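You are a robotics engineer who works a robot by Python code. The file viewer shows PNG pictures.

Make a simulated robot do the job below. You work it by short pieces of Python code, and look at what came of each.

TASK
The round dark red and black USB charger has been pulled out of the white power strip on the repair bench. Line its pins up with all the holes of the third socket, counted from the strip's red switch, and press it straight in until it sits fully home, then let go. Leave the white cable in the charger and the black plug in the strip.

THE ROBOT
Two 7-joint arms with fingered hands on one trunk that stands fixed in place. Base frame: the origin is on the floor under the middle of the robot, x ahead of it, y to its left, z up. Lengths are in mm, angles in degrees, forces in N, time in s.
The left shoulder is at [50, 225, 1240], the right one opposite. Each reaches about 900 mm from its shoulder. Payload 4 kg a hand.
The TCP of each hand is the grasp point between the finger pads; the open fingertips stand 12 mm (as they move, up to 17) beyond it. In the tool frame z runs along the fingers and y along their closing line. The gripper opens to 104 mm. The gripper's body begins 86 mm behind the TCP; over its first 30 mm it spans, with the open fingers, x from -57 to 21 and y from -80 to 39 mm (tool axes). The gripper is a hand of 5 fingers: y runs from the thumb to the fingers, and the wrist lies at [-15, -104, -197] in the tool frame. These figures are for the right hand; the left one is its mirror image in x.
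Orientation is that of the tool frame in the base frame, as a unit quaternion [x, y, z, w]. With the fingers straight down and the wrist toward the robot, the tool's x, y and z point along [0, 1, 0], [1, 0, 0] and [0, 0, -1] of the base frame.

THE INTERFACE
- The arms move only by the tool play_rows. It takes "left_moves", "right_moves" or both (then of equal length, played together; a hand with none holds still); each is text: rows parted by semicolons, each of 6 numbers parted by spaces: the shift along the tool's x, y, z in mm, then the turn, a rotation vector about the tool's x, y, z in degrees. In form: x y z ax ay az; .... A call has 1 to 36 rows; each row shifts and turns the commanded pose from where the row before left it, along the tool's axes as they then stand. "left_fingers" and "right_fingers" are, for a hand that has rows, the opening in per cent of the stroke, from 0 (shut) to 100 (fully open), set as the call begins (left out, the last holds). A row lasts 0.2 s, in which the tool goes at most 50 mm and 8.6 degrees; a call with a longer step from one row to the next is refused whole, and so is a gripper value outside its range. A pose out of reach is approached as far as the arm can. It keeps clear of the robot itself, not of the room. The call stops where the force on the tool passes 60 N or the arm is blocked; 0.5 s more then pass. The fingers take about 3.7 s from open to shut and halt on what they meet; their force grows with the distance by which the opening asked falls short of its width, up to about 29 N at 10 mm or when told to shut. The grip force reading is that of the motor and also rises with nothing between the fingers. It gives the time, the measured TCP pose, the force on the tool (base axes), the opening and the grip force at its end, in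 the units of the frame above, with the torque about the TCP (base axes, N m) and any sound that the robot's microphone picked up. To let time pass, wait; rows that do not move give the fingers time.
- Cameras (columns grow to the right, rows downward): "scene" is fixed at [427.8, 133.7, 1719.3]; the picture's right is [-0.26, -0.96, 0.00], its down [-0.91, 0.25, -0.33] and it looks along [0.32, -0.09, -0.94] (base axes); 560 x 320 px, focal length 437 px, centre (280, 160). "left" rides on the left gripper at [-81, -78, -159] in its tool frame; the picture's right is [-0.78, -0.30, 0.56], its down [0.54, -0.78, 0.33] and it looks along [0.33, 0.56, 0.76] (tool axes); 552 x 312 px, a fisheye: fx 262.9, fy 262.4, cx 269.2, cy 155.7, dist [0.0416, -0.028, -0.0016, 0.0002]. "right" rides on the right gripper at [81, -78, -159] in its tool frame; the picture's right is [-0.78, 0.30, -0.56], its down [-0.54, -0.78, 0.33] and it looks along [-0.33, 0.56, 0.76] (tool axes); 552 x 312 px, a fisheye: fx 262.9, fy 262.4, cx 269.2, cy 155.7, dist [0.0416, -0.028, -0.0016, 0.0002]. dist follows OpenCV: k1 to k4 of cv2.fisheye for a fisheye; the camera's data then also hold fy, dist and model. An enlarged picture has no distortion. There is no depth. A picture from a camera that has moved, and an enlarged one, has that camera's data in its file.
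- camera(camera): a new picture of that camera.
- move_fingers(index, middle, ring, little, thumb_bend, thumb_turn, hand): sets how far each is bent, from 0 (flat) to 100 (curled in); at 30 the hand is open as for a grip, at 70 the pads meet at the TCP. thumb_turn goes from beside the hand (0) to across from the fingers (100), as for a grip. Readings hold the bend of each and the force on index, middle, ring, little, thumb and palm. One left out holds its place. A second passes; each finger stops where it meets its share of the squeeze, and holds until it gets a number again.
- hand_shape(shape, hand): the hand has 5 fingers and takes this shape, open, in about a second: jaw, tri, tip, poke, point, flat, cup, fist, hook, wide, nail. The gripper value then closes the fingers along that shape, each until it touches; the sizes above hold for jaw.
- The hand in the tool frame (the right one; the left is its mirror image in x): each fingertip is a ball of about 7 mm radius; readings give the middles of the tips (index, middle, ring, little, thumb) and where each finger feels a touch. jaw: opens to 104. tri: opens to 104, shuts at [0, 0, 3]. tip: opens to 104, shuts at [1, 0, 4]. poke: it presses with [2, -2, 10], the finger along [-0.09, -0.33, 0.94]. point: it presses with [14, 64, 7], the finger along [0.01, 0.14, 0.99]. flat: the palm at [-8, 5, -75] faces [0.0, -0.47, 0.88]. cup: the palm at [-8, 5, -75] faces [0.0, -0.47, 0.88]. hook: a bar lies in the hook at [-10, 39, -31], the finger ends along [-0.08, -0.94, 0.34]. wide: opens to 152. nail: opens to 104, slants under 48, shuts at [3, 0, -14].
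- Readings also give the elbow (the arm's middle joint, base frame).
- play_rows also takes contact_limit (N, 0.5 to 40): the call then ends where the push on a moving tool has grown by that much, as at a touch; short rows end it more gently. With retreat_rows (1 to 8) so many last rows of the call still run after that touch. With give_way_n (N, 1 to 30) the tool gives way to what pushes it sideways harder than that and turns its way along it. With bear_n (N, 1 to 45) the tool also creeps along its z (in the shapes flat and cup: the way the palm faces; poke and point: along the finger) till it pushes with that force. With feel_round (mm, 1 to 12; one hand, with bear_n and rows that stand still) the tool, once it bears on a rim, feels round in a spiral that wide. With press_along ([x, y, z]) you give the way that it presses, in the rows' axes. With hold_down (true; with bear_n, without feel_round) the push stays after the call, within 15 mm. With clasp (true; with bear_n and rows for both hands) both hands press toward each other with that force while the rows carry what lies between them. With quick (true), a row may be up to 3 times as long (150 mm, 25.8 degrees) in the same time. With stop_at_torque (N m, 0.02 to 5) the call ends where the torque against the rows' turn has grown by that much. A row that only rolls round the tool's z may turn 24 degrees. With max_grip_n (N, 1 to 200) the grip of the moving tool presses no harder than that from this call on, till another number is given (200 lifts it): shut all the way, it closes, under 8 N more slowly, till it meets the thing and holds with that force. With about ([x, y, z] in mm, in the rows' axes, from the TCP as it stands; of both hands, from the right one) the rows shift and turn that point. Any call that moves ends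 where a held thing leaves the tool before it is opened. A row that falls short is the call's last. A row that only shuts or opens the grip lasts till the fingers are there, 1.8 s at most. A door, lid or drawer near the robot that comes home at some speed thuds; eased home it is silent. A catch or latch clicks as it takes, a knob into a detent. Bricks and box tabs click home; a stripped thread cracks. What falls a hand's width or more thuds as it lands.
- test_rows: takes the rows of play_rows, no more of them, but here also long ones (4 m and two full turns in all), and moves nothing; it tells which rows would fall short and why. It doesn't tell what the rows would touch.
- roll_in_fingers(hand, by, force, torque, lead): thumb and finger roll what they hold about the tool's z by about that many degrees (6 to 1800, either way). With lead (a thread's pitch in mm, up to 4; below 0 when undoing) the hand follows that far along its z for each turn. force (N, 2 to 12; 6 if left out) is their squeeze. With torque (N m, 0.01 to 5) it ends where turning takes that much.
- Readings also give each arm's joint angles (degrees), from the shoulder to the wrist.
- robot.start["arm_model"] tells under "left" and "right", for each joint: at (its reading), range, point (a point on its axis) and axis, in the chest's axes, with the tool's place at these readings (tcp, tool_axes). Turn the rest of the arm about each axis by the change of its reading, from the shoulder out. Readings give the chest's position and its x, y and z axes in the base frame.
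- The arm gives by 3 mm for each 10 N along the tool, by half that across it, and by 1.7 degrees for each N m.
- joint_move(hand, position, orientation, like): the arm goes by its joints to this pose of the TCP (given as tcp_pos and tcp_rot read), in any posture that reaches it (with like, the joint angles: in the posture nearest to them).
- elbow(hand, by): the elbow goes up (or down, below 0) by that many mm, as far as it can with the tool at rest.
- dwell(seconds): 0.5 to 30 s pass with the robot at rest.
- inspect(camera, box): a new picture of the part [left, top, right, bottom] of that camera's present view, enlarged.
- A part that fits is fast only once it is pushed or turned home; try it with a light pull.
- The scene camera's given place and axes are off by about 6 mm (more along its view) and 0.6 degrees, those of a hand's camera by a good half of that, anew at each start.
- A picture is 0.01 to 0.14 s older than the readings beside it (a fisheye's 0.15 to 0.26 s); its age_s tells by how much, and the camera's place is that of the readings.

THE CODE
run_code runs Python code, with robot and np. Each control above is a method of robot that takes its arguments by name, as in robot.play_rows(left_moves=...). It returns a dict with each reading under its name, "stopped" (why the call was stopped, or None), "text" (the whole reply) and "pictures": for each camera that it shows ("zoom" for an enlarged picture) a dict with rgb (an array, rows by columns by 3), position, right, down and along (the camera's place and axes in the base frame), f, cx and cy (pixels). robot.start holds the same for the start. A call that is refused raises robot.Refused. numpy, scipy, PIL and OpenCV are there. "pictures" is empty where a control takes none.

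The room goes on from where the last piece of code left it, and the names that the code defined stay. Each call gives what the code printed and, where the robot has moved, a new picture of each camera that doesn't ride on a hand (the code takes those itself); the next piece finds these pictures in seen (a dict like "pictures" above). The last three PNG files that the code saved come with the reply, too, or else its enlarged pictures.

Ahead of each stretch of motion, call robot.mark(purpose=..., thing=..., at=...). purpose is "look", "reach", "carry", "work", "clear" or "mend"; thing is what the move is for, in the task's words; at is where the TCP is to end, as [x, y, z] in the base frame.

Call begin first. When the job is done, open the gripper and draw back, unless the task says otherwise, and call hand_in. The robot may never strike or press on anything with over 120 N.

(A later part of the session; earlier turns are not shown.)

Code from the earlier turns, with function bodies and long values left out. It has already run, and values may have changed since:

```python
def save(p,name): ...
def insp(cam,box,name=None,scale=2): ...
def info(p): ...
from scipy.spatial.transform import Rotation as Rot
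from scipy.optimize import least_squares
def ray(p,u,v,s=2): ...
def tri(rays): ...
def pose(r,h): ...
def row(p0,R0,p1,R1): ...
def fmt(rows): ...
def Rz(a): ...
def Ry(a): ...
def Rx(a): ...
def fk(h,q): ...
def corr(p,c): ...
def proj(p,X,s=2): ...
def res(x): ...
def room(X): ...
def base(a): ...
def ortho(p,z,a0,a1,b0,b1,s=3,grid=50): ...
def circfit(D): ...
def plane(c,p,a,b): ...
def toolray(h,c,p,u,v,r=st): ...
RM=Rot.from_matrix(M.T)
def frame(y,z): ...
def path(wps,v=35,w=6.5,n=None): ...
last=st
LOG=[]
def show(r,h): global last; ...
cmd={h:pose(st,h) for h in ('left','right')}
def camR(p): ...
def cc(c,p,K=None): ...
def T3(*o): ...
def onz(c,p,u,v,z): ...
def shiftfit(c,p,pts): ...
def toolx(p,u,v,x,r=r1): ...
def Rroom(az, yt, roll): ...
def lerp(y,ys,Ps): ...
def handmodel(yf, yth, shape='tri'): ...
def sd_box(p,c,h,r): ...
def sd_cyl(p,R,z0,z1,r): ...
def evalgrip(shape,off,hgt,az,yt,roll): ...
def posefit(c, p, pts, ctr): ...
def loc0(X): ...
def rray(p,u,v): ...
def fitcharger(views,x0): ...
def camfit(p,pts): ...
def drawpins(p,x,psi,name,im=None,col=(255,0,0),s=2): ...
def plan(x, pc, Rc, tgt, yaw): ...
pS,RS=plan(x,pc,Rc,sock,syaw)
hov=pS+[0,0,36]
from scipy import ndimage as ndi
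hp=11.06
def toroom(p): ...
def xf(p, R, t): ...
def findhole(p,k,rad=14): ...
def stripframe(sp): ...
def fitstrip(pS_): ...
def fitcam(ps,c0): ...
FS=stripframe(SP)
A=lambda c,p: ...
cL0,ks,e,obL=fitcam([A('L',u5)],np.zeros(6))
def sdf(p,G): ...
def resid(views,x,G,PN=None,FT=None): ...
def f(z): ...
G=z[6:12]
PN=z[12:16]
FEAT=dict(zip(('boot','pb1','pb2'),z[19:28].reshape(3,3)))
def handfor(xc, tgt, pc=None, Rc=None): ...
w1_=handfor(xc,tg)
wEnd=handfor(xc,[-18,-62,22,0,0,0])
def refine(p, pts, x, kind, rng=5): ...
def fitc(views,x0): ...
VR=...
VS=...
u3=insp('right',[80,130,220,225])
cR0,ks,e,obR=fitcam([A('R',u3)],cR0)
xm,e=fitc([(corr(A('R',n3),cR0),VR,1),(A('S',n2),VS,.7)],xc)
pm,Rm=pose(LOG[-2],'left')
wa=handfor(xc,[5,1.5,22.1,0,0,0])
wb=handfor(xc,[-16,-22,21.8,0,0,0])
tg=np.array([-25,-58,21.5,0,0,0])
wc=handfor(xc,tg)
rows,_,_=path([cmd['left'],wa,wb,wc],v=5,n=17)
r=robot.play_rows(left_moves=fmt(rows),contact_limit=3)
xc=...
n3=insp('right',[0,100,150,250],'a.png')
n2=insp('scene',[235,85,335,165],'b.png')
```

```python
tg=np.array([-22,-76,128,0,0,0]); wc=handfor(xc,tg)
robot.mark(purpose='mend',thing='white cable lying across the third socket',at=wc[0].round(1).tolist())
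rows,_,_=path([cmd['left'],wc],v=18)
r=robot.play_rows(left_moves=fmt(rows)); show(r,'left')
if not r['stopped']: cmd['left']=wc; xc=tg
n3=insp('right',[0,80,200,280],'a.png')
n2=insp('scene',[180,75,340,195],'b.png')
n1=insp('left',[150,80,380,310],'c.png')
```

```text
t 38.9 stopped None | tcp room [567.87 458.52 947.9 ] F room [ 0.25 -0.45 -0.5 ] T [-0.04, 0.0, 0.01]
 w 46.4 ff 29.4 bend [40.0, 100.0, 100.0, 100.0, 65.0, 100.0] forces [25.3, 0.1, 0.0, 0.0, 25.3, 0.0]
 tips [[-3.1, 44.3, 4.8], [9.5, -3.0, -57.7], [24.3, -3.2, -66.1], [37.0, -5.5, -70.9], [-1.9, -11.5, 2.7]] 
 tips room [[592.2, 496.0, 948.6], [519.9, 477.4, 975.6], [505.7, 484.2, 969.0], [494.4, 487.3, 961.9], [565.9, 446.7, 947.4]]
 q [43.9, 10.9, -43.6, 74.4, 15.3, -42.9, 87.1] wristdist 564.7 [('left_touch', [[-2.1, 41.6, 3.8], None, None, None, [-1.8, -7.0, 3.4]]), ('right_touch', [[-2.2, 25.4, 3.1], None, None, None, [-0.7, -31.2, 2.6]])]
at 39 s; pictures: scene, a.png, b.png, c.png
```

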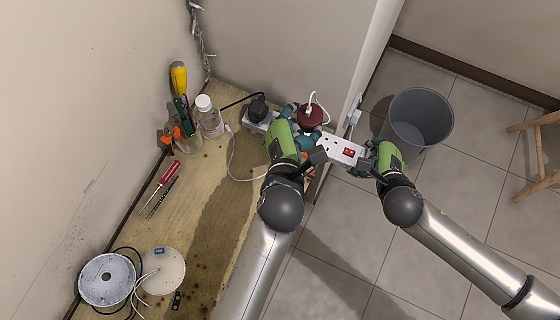

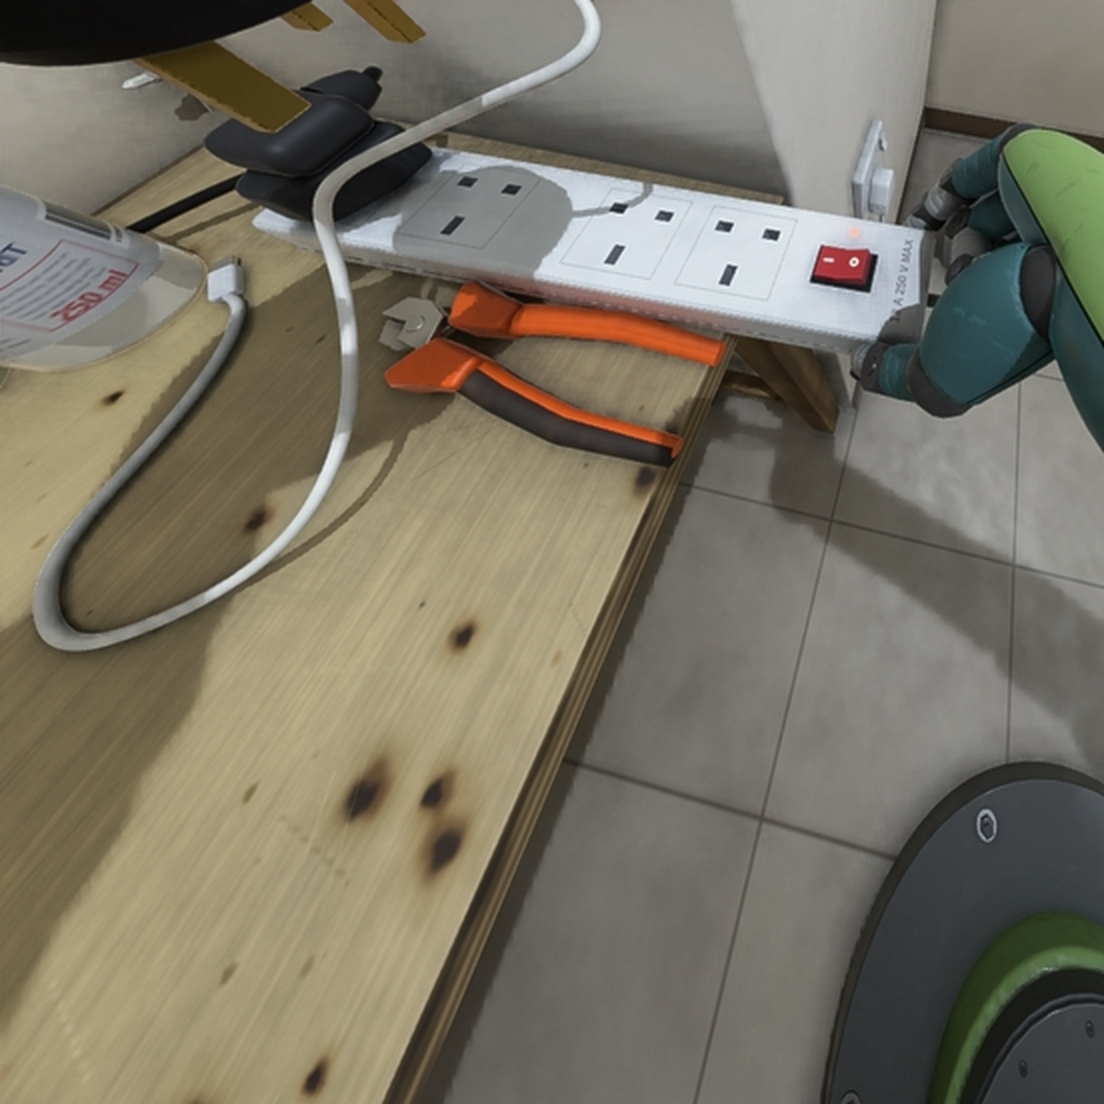

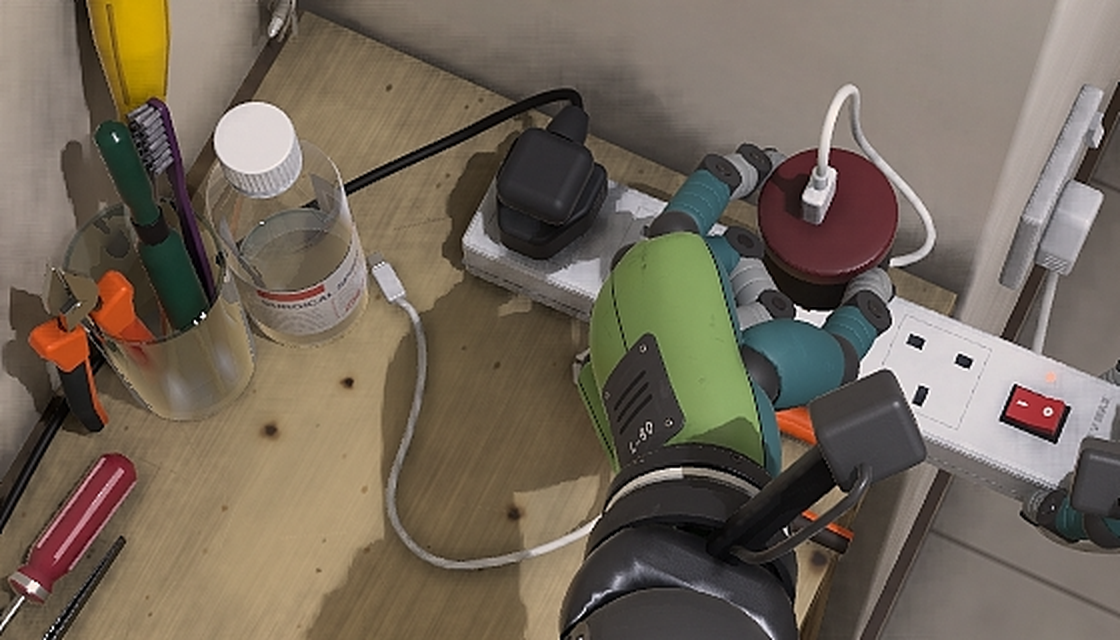

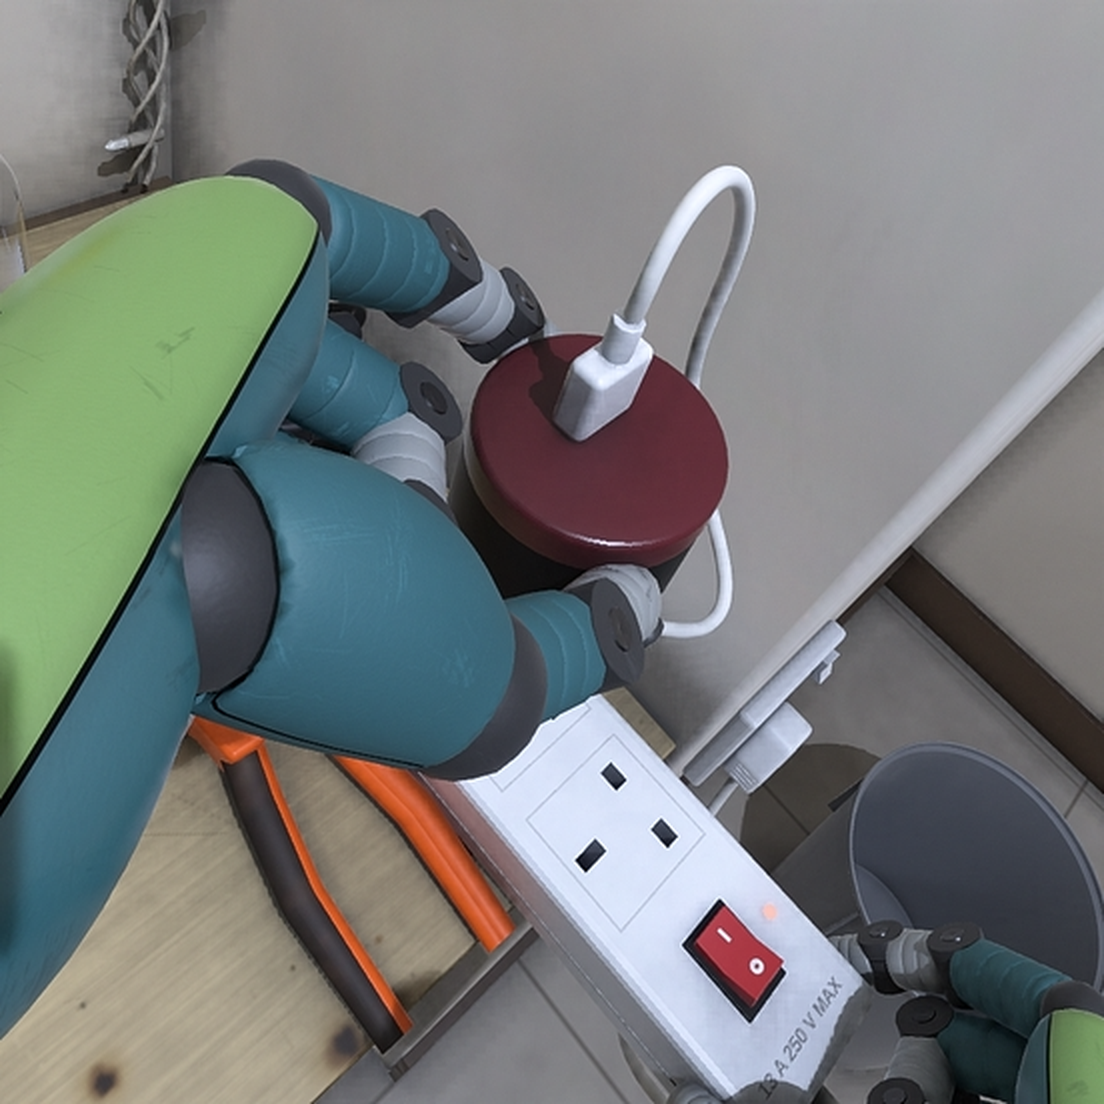

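```python
o1=insp('right',[0,20,75,135],'a.png')
o2=insp('left',[225,125,315,225],'b.png')
o3=insp('scene',[285,88,335,138],'c.png')
u2=insp('scene',[300,120,370,170]); u3=insp('right',[80,130,220,225]); u4=insp('right',[0,110,100,200]); u5=insp('left',[260,210,340,290])
SP1,ks,e=fitstrip(u2); print(SP1,ks,e)
cR0,ks,e,obR=fitcam([A('R',u3),A('R',u4)],cR0); print(cR0,ks,e)
cL0,ks,e,obL=fitcam([A('L',u5)],cL0); print(cL0,ks,e)
```

```text
[605.04 545.97   1.58] ['E1', 'L1', 'R1'] 0.2193826185218226
[ 2.32 -2.97 -3.77  0.25 -0.01 -0.01] ['E2', 'R2', 'E1', 'L1', 'R1', 'E3', 'L3', 'R3'] 0.32634996787569154
[ 4.48 -0.51  1.32 -0.02  0.56 -0.06] ['E1', 'L1', 'R1'] 0.4563565525462245
at 39 s; pictures: a.png, b.png, c.png
```

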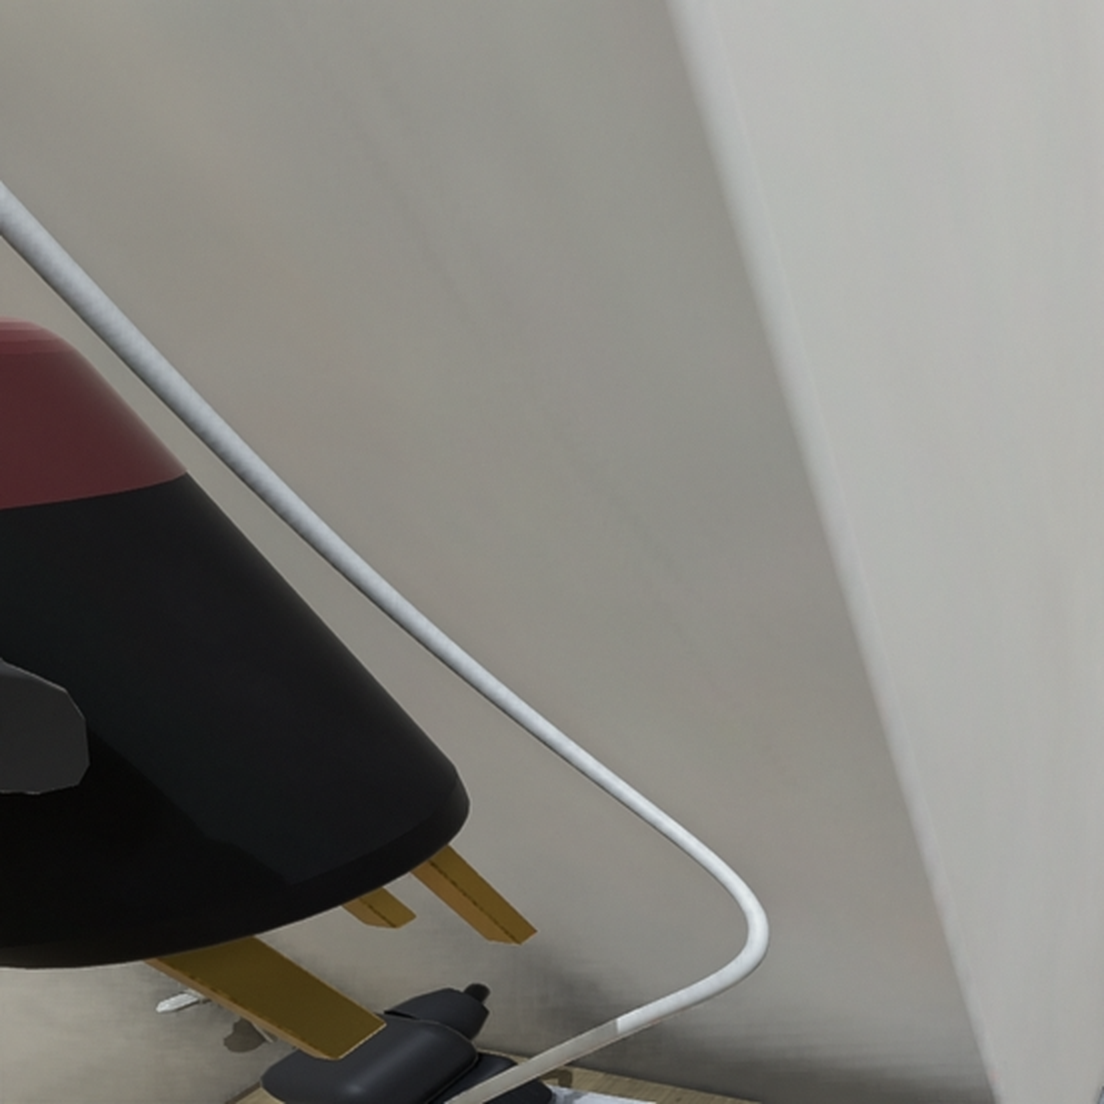

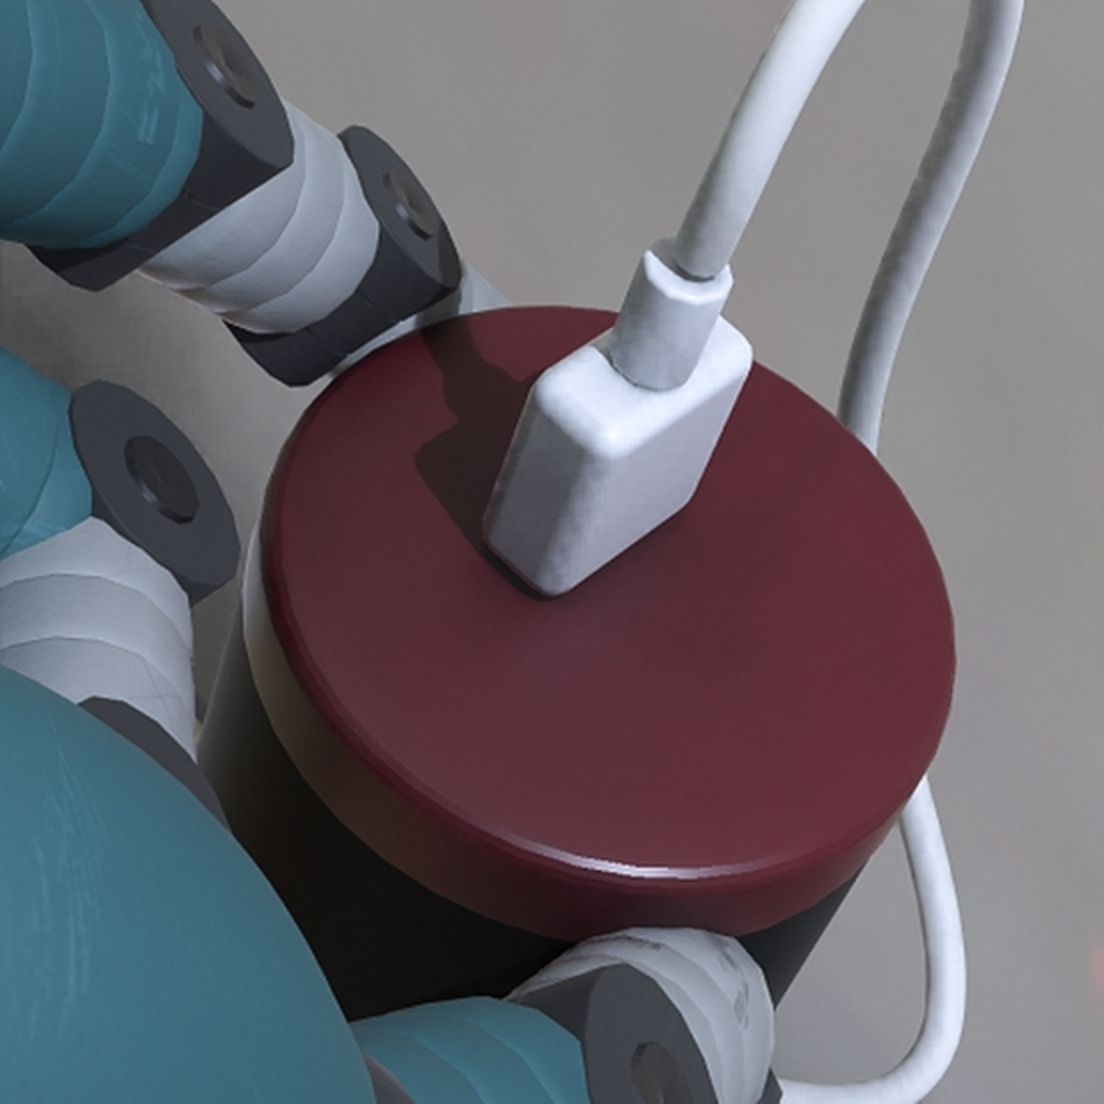

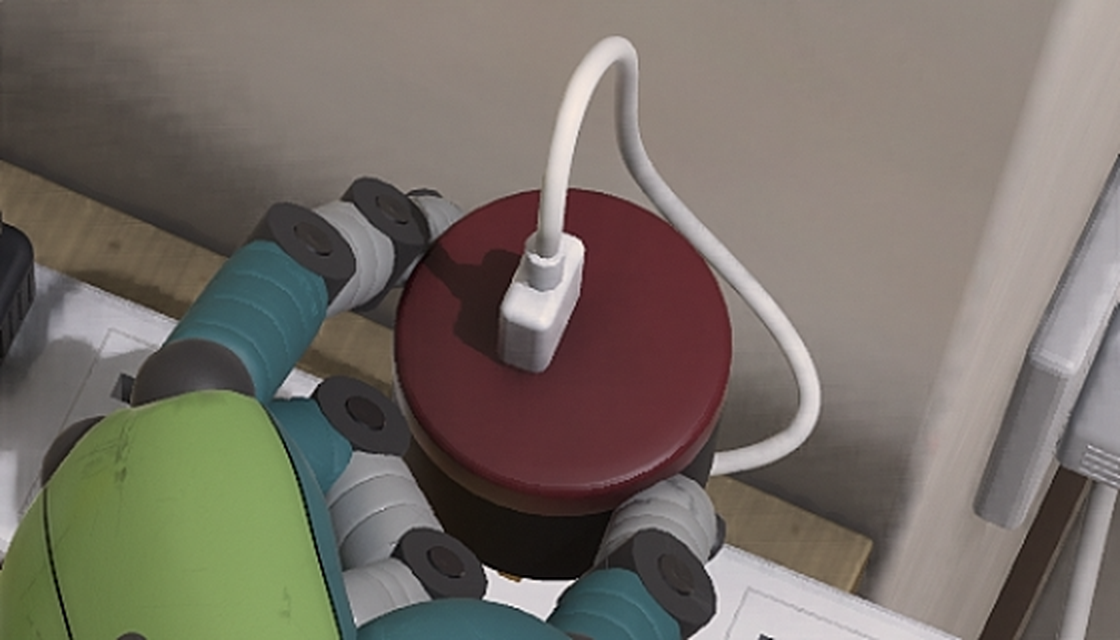

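```python
def pinpts(PN):
    Q=Rz(PN[3]); F={}
    for n_,(cx,cy,hx,hy,L) in {'e':(-hp,0,3.97,1.98,PN[1]),'r':(hp,-hp,1.98,3.16,PN[2]),'l':(hp,hp,1.98,3.16,PN[2])}.items():
        for j,(i1,i2) in enumerate(((-1,1),(-1,-1),(1,-1))): F[n_+str(j)]=Q.apply([PN[0]+cx+i1*hx,cy+i2*hy,-L])
    return F
_res=resid
def resid(views,x,G,PN=None,FT=None):
    F=dict(FT or FEAT)
    if PN is not None: F.update({('r'+k if k[0]=='l' else k):v for k,v in pinpts(PN).items()})
    return _res(views,x,G,None,F)
VR2={'sil':[(80,355),(150,432),(230,520),(330,627),(430,738)],'seam':[(5,509),(80,497),(140,487)],'e0':(312,1056),'e1':(340,1059),'e2':(385,1024),'r0':(490,940),'r1':(520,944),'r2':(537,932),'rl0':(368,924),'rl1':(398,928),'rl2':(416,916)}
VL2={'sil':[(268,490),(293,428),(335,378),(395,339),(465,314),(540,306),(605,311),(775,374),(825,408),(885,470),(930,545),(953,622),(955,680),(937,750),(895,823),(855,880),(810,950),(778,1000),(235,630),(210,700)],
    'seam':[(246,640),(268,712),(315,785),(375,848),(450,900),(510,927),(560,939),(750,935),(800,914),(835,892)],'boot':(689,272),'pb1':(557,594),'pb2':(688,508)}
VS2={'sil':[(395,340),(405,285),(440,232),(490,200),(530,190),(590,191),(640,208),(720,290),(732,350),(450,543),(500,571),(560,579)],'seam':[(430,455),(480,495),(540,514),(590,515)],'boot':(545,252),'pb1':(538,373)}
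v2=[(corr(A('L',o2),cL0),VL2,1),(corr(A('R',o1),cR0),VR2,1),(A('S',o3),VS2,.7)]
def shifted(vs,d): return [(dict(p,position=p['position']+dd),D,w) for (p,D,w),dd in zip(vs,d.reshape(-1,3))]
def f(z): return np.r_[resid(shifted(v2,z[10:19]),z[:6],G,z[6:10]),z[10:19]*.2,(z[6:10]-PN)*.05]
s=least_squares(f,np.r_[xc,PN,np.zeros(9)],loss='soft_l1',f_scale=.3); print(s.x,s.fun.std())
for v in shifted(v2,s.x[10:19]): print(resid([v],s.x[:6],G,s.x[6:10]))
p=corr(A('R',u3),cR0)
for uv in [(322,552),(359,558),(316,629),(277,623),(316,393),(372,401),(351,436),(295,428)]:
    o,d=ray(p,*uv); print(o-d*o[2]/d[2])
xc=s.x[:6]; PN2=s.x[6:10]
wa=handfor(xc,[-12,-84,80,0,0,0]); tg=np.array([-4,-84,34,0,0,0]); wc=handfor(xc,tg)
robot.mark(purpose='mend',thing='white cable',at=wc[0].round(1).tolist())
rows,_,_=path([cmd['left'],wa,wc],v=16)
r=robot.play_rows(left_moves=fmt(rows)); show(r,'left')
if not r['stopped']: cmd['left']=wc; xc=tg
n3=insp('right',[0,80,200,280],'a.png')
n2=insp('scene',[200,75,360,195],'b.png')
n1=insp('left',[150,80,380,310],'c.png')
```

```text
[-21.73 -75.16 127.39  -0.75  -1.16  -1.23  -0.97  22.05  17.89   1.55  -0.25   0.26  -0.36   0.55   0.17   0.58  -0.27  -0.45  -0.19] 0.14934040912589253
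[ 0.11  0.25  0.23  0.08  0.03 -0.07 -0.15 -0.22 -0.09 -0.1  -0.07  0.05  0.14  0.14  0.2  -0.04 -0.08 -0.1  -0.29  0.12  0.09 -0.03 -0.23 -0.2
 -0.09 -0.02 -0.11  0.08  0.11  0.15  0.05 -0.07  0.01  0.   -0.29 -0.11 -0.05  0.16  0.02]
[-0.05 -0.05 -0.07  0.14  0.07  0.29 -0.29 -0.04  0.06  0.04  0.12 -0.1  -0.06 -0.18  0.08  0.17  0.4  -0.26 -0.13 -0.53  0.12 -0.14 -0.15  0.06
  0.11  0.28 -0.22 -0.04 -0.31  0.06 -0.05 -0.05  0.11  0.15  0.47]
[-0.14  0.03  0.21  0.16 -0.   -0.11 -0.18  0.02  0.13 -0.13  0.04  0.01 -0.08 -0.04 -0.01  0.13  0.11  0.09  0.06  0.11  0.06  0.05]
[ -6.35 -72.56   0.  ]
[ -6.28 -77.01   0.  ]
[-15.4  -77.12   0.  ]
[-15.51 -72.58   0.  ]
[ 13.76 -60.1    0.  ]
[ 13.99 -67.21   0.  ]
[  8.83 -67.44   0.  ]
[  8.6  -60.43   0.  ]
t 41.4 stopped None | tcp room [589.62 446.46 853.  ] F room [-0.96  0.36  0.2 ] T [-0.02, 0.0, 0.01]
 w 46.5 ff 29.0 bend [40.0, 100.0, 100.0, 100.0, 65.0, 99.0] forces [24.5, 0.0, 0.0, 0.1, 24.6, 0.1]
 tips [[1.8, 45.1, 3.8], [9.5, -3.0, -57.7], [24.3, -3.2, -66.1], [37.0, -5.5, -70.9], [-4.9, -12.5, 3.4]] 
 tips room [[609.9, 486.9, 850.8], [541.6, 463.7, 881.8], [527.2, 470.2, 875.6], [515.7, 473.2, 868.7], [589.7, 432.7, 854.2]]
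 q [41.4, 3.7, -44.3, 57.9, 5.3, -30.3, 90.7] wristdist 614.4 [('left_touch', [[1.2, 41.7, 3.0], None, None, None, [-5.4, -6.1, 3.3]]), ('right_touch', [[-2.4, 24.5, 2.9], None, None, None, [-0.9, -30.2, 3.0]])]
at 41 s; pictures: scene, a.png, b.png, c.png
```

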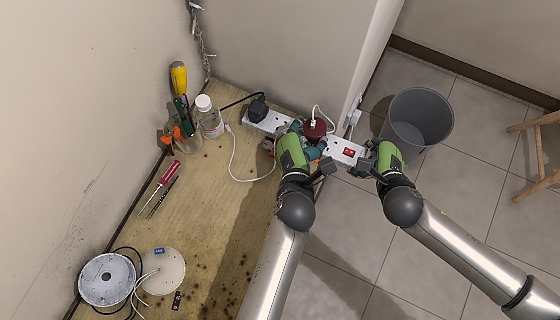

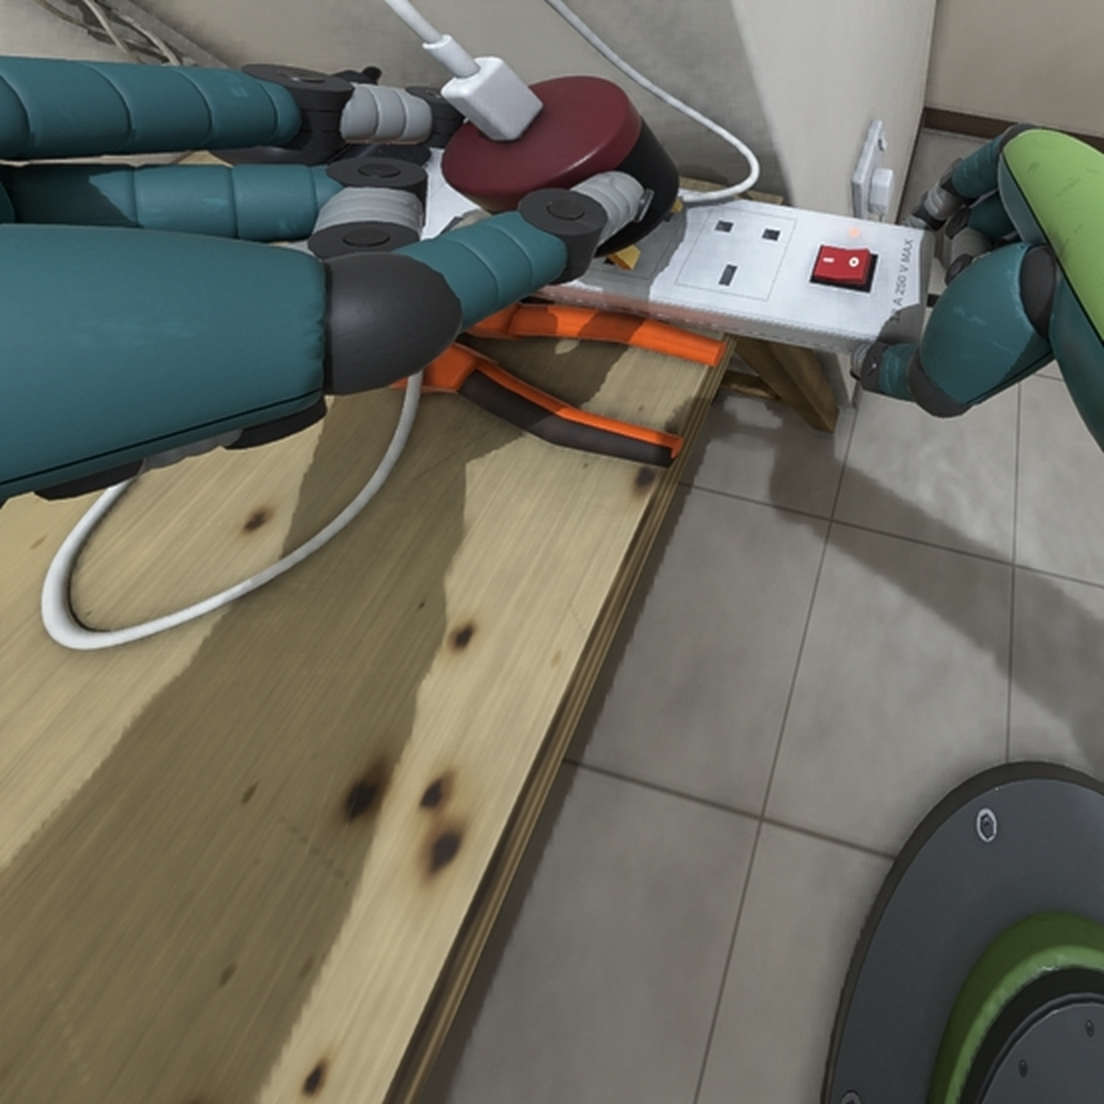

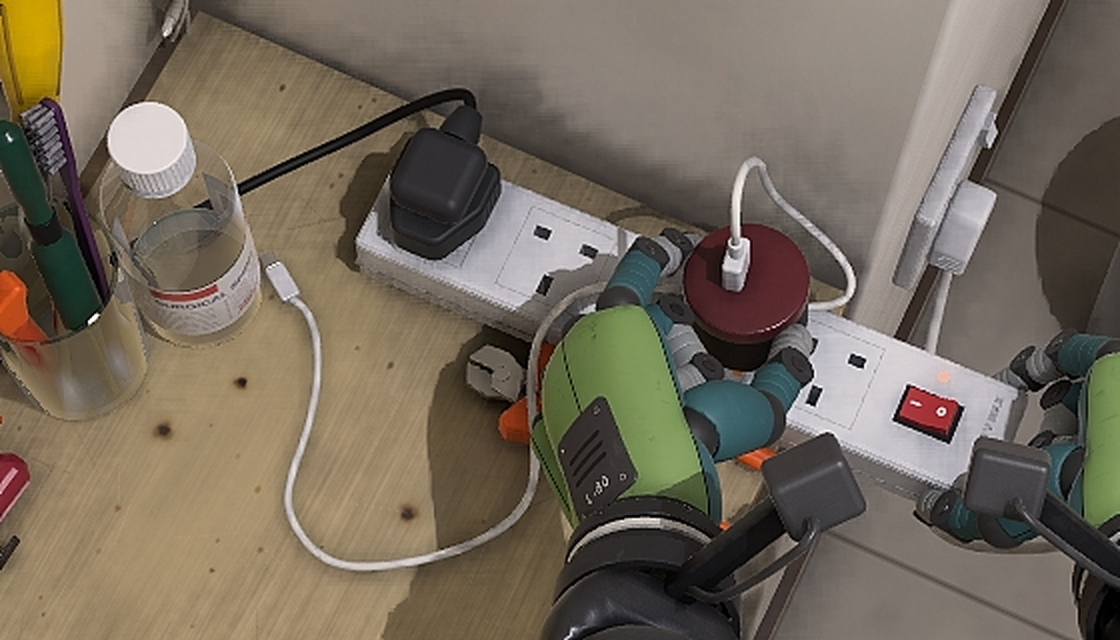

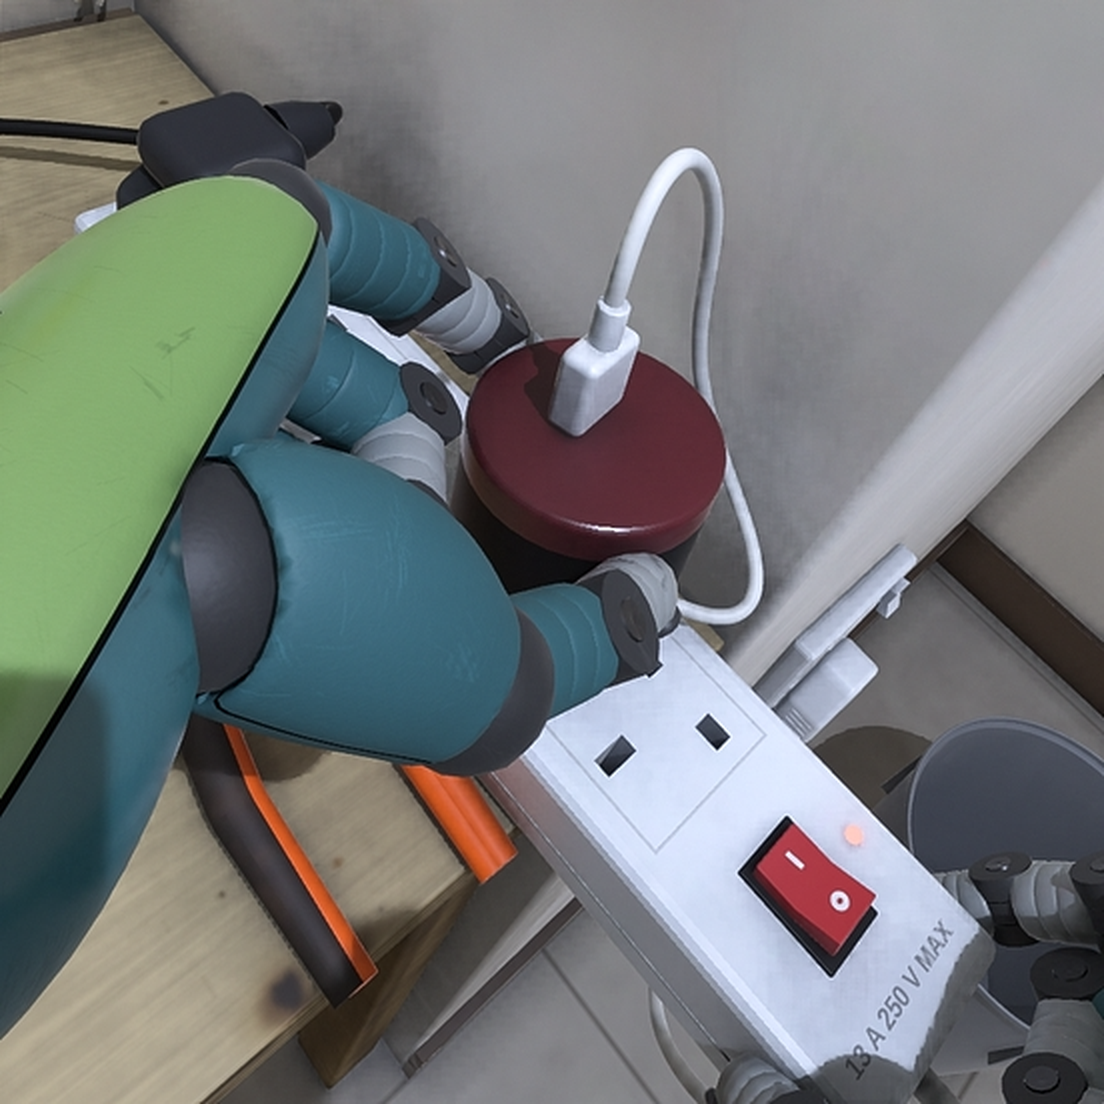

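```python
wa=handfor(xc,[-22,-66,72,0,0,0]); wb=handfor(xc,[-46,-34,62,0,0,0]); tg=np.array([-46,-28,24,0,0,0]); wc=handfor(xc,tg)
robot.mark(purpose='mend',thing='white cable',at=wc[0].round(1).tolist())
rows,_,_=path([cmd['left'],wa,wb,wc],v=16)
r=robot.play_rows(left_moves=fmt(rows),max_grip_n=16); show(r,'left')
if not r['stopped']: cmd['left']=wc; xc=tg
print(r['right_finger forces'])
n3=insp('right',[0,100,150,250],'a.png')
n2=insp('scene',[200,75,360,195],'b.png')
n1=insp('left',[150,80,380,310],'c.png')
```

```text
t 43.8 stopped None | tcp room [546.14 504.14 843.3 ] F room [ 0.12 -0.29 -0.9 ] T [0.03, 0.01, -0.03]
 w 47.1 ff 16.7 bend [40.0, 100.0, 100.0, 100.0, 66.0, 100.0] forces [13.1, 0.0, 0.0, 0.0, 13.1, 0.0]
 tips [[-0.5, 46.4, 4.3], [9.5, -3.0, -57.7], [24.3, -3.2, -66.1], [37.0, -5.5, -70.9], [-0.3, -12.9, 2.8]] 
 tips room [[568.6, 545.0, 842.6], [498.2, 521.4, 872.1], [483.7, 528.0, 865.8], [472.2, 530.9, 858.9], [543.0, 491.5, 841.3]]
 q [40.5, 12.1, -44.8, 60.9, 15.2, -27.2, 85.0] wristdist 607.2 [('left_touch', [[-0.8, 42.1, 3.4], None, None, None, [-1.5, -7.3, 2.9]]), ('right_touch', [[0.2, 24.7, 3.2], None, None, None, [-1.1, -31.0, 2.7]])]
[28.0, 0.1, 0.1, 0.0, 29.5, 0.0]
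at 44 s; pictures: scene, a.png, b.png, c.png
```

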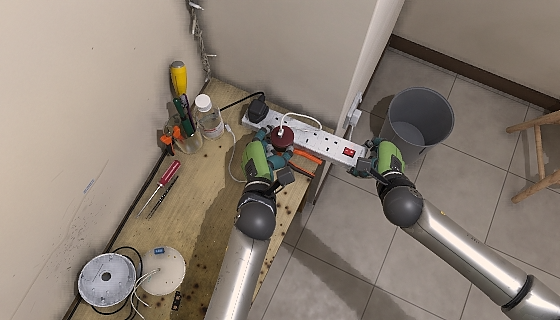

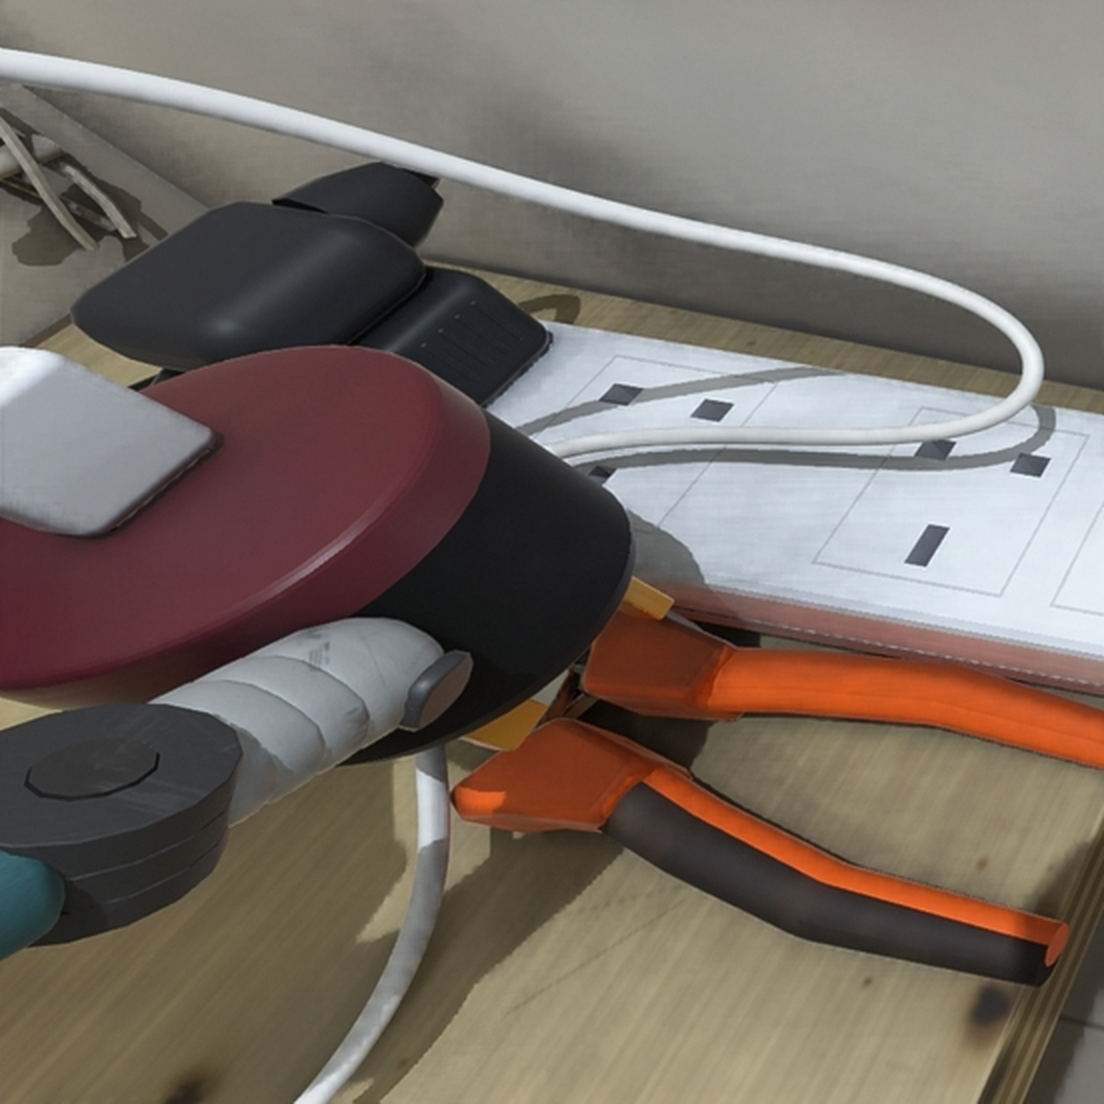

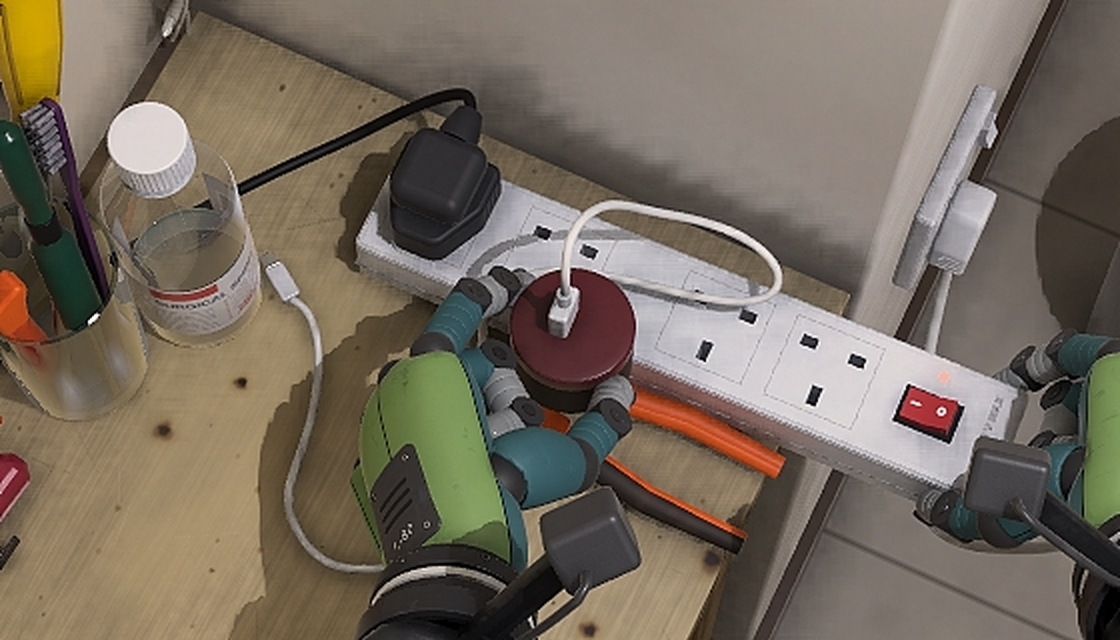

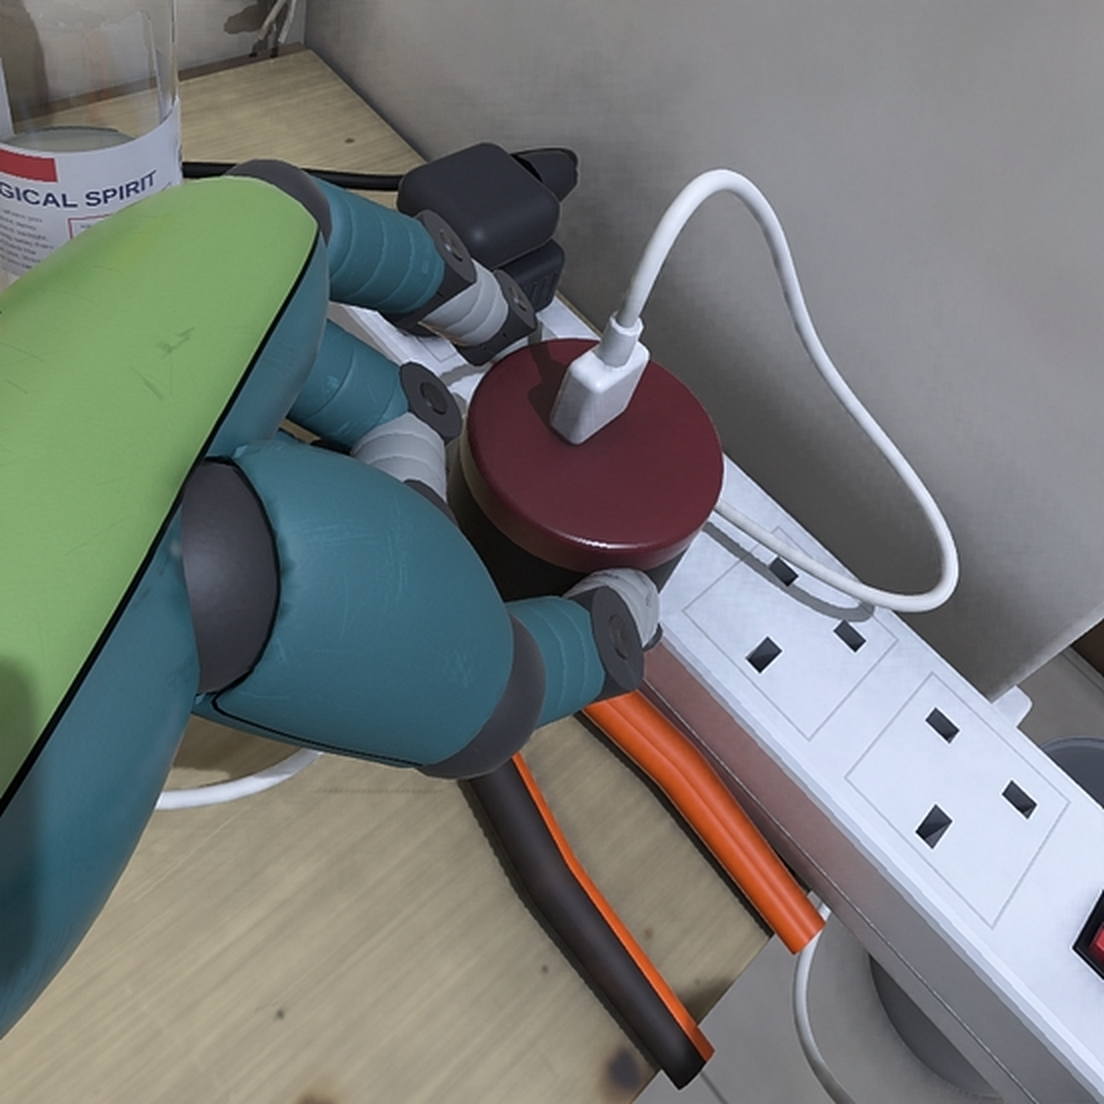

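```python
wa=handfor(xc,[-50,-34,80,0,0,0]); tg=np.array([-62,-46,130,0,0,0]); wb=handfor(xc,tg)
wc=handfor(xc,[-60,-46,26,0,0,0])
robot.mark(purpose='mend',thing='white cable',at=wc[0].round(1).tolist())
rows,_,_=path([cmd['left'],wa,wb],v=20)
r=robot.play_rows(left_moves=fmt(rows)); show(r,'left')
if not r['stopped']: cmd['left']=wb; xc=tg
n3=insp('right',[0,80,200,280],'a.png')
n2=insp('scene',[200,75,360,195],'b.png')
n1=insp('left',[150,80,380,310],'c.png')
```

```text
t 46.1 stopped None | tcp room [529.83 485.2  948.9 ] F room [-0.32  0.38 -1.  ] T [0.0, -0.01, 0.04]
 w 47.1 ff 16.6 bend [40.0, 100.0, 100.0, 100.0, 66.0, 100.0] forces [13.1, 0.0, 0.0, 0.0, 13.1, 0.1]
 tips [[-0.5, 46.4, 4.3], [9.5, -3.0, -57.7], [24.3, -3.2, -66.1], [37.0, -5.5, -70.9], [-0.3, -12.9, 2.8]] 
 tips room [[552.3, 526.0, 948.2], [481.9, 502.4, 977.7], [467.4, 509.0, 971.5], [455.9, 511.9, 964.6], [526.7, 472.5, 946.9]]
 q [41.7, 17.1, -42.8, 81.4, 16.7, -45.4, 87.5] wristdist 542.5 [('left_touch', [[-1.0, 42.1, 3.5], None, None, None, [-1.1, -7.8, 2.4]]), ('right_touch', [[-1.9, 25.5, 1.9], None, None, None, [-0.8, -30.8, 2.0]])]
at 46 s; pictures: scene, a.png, b.png, c.png
```

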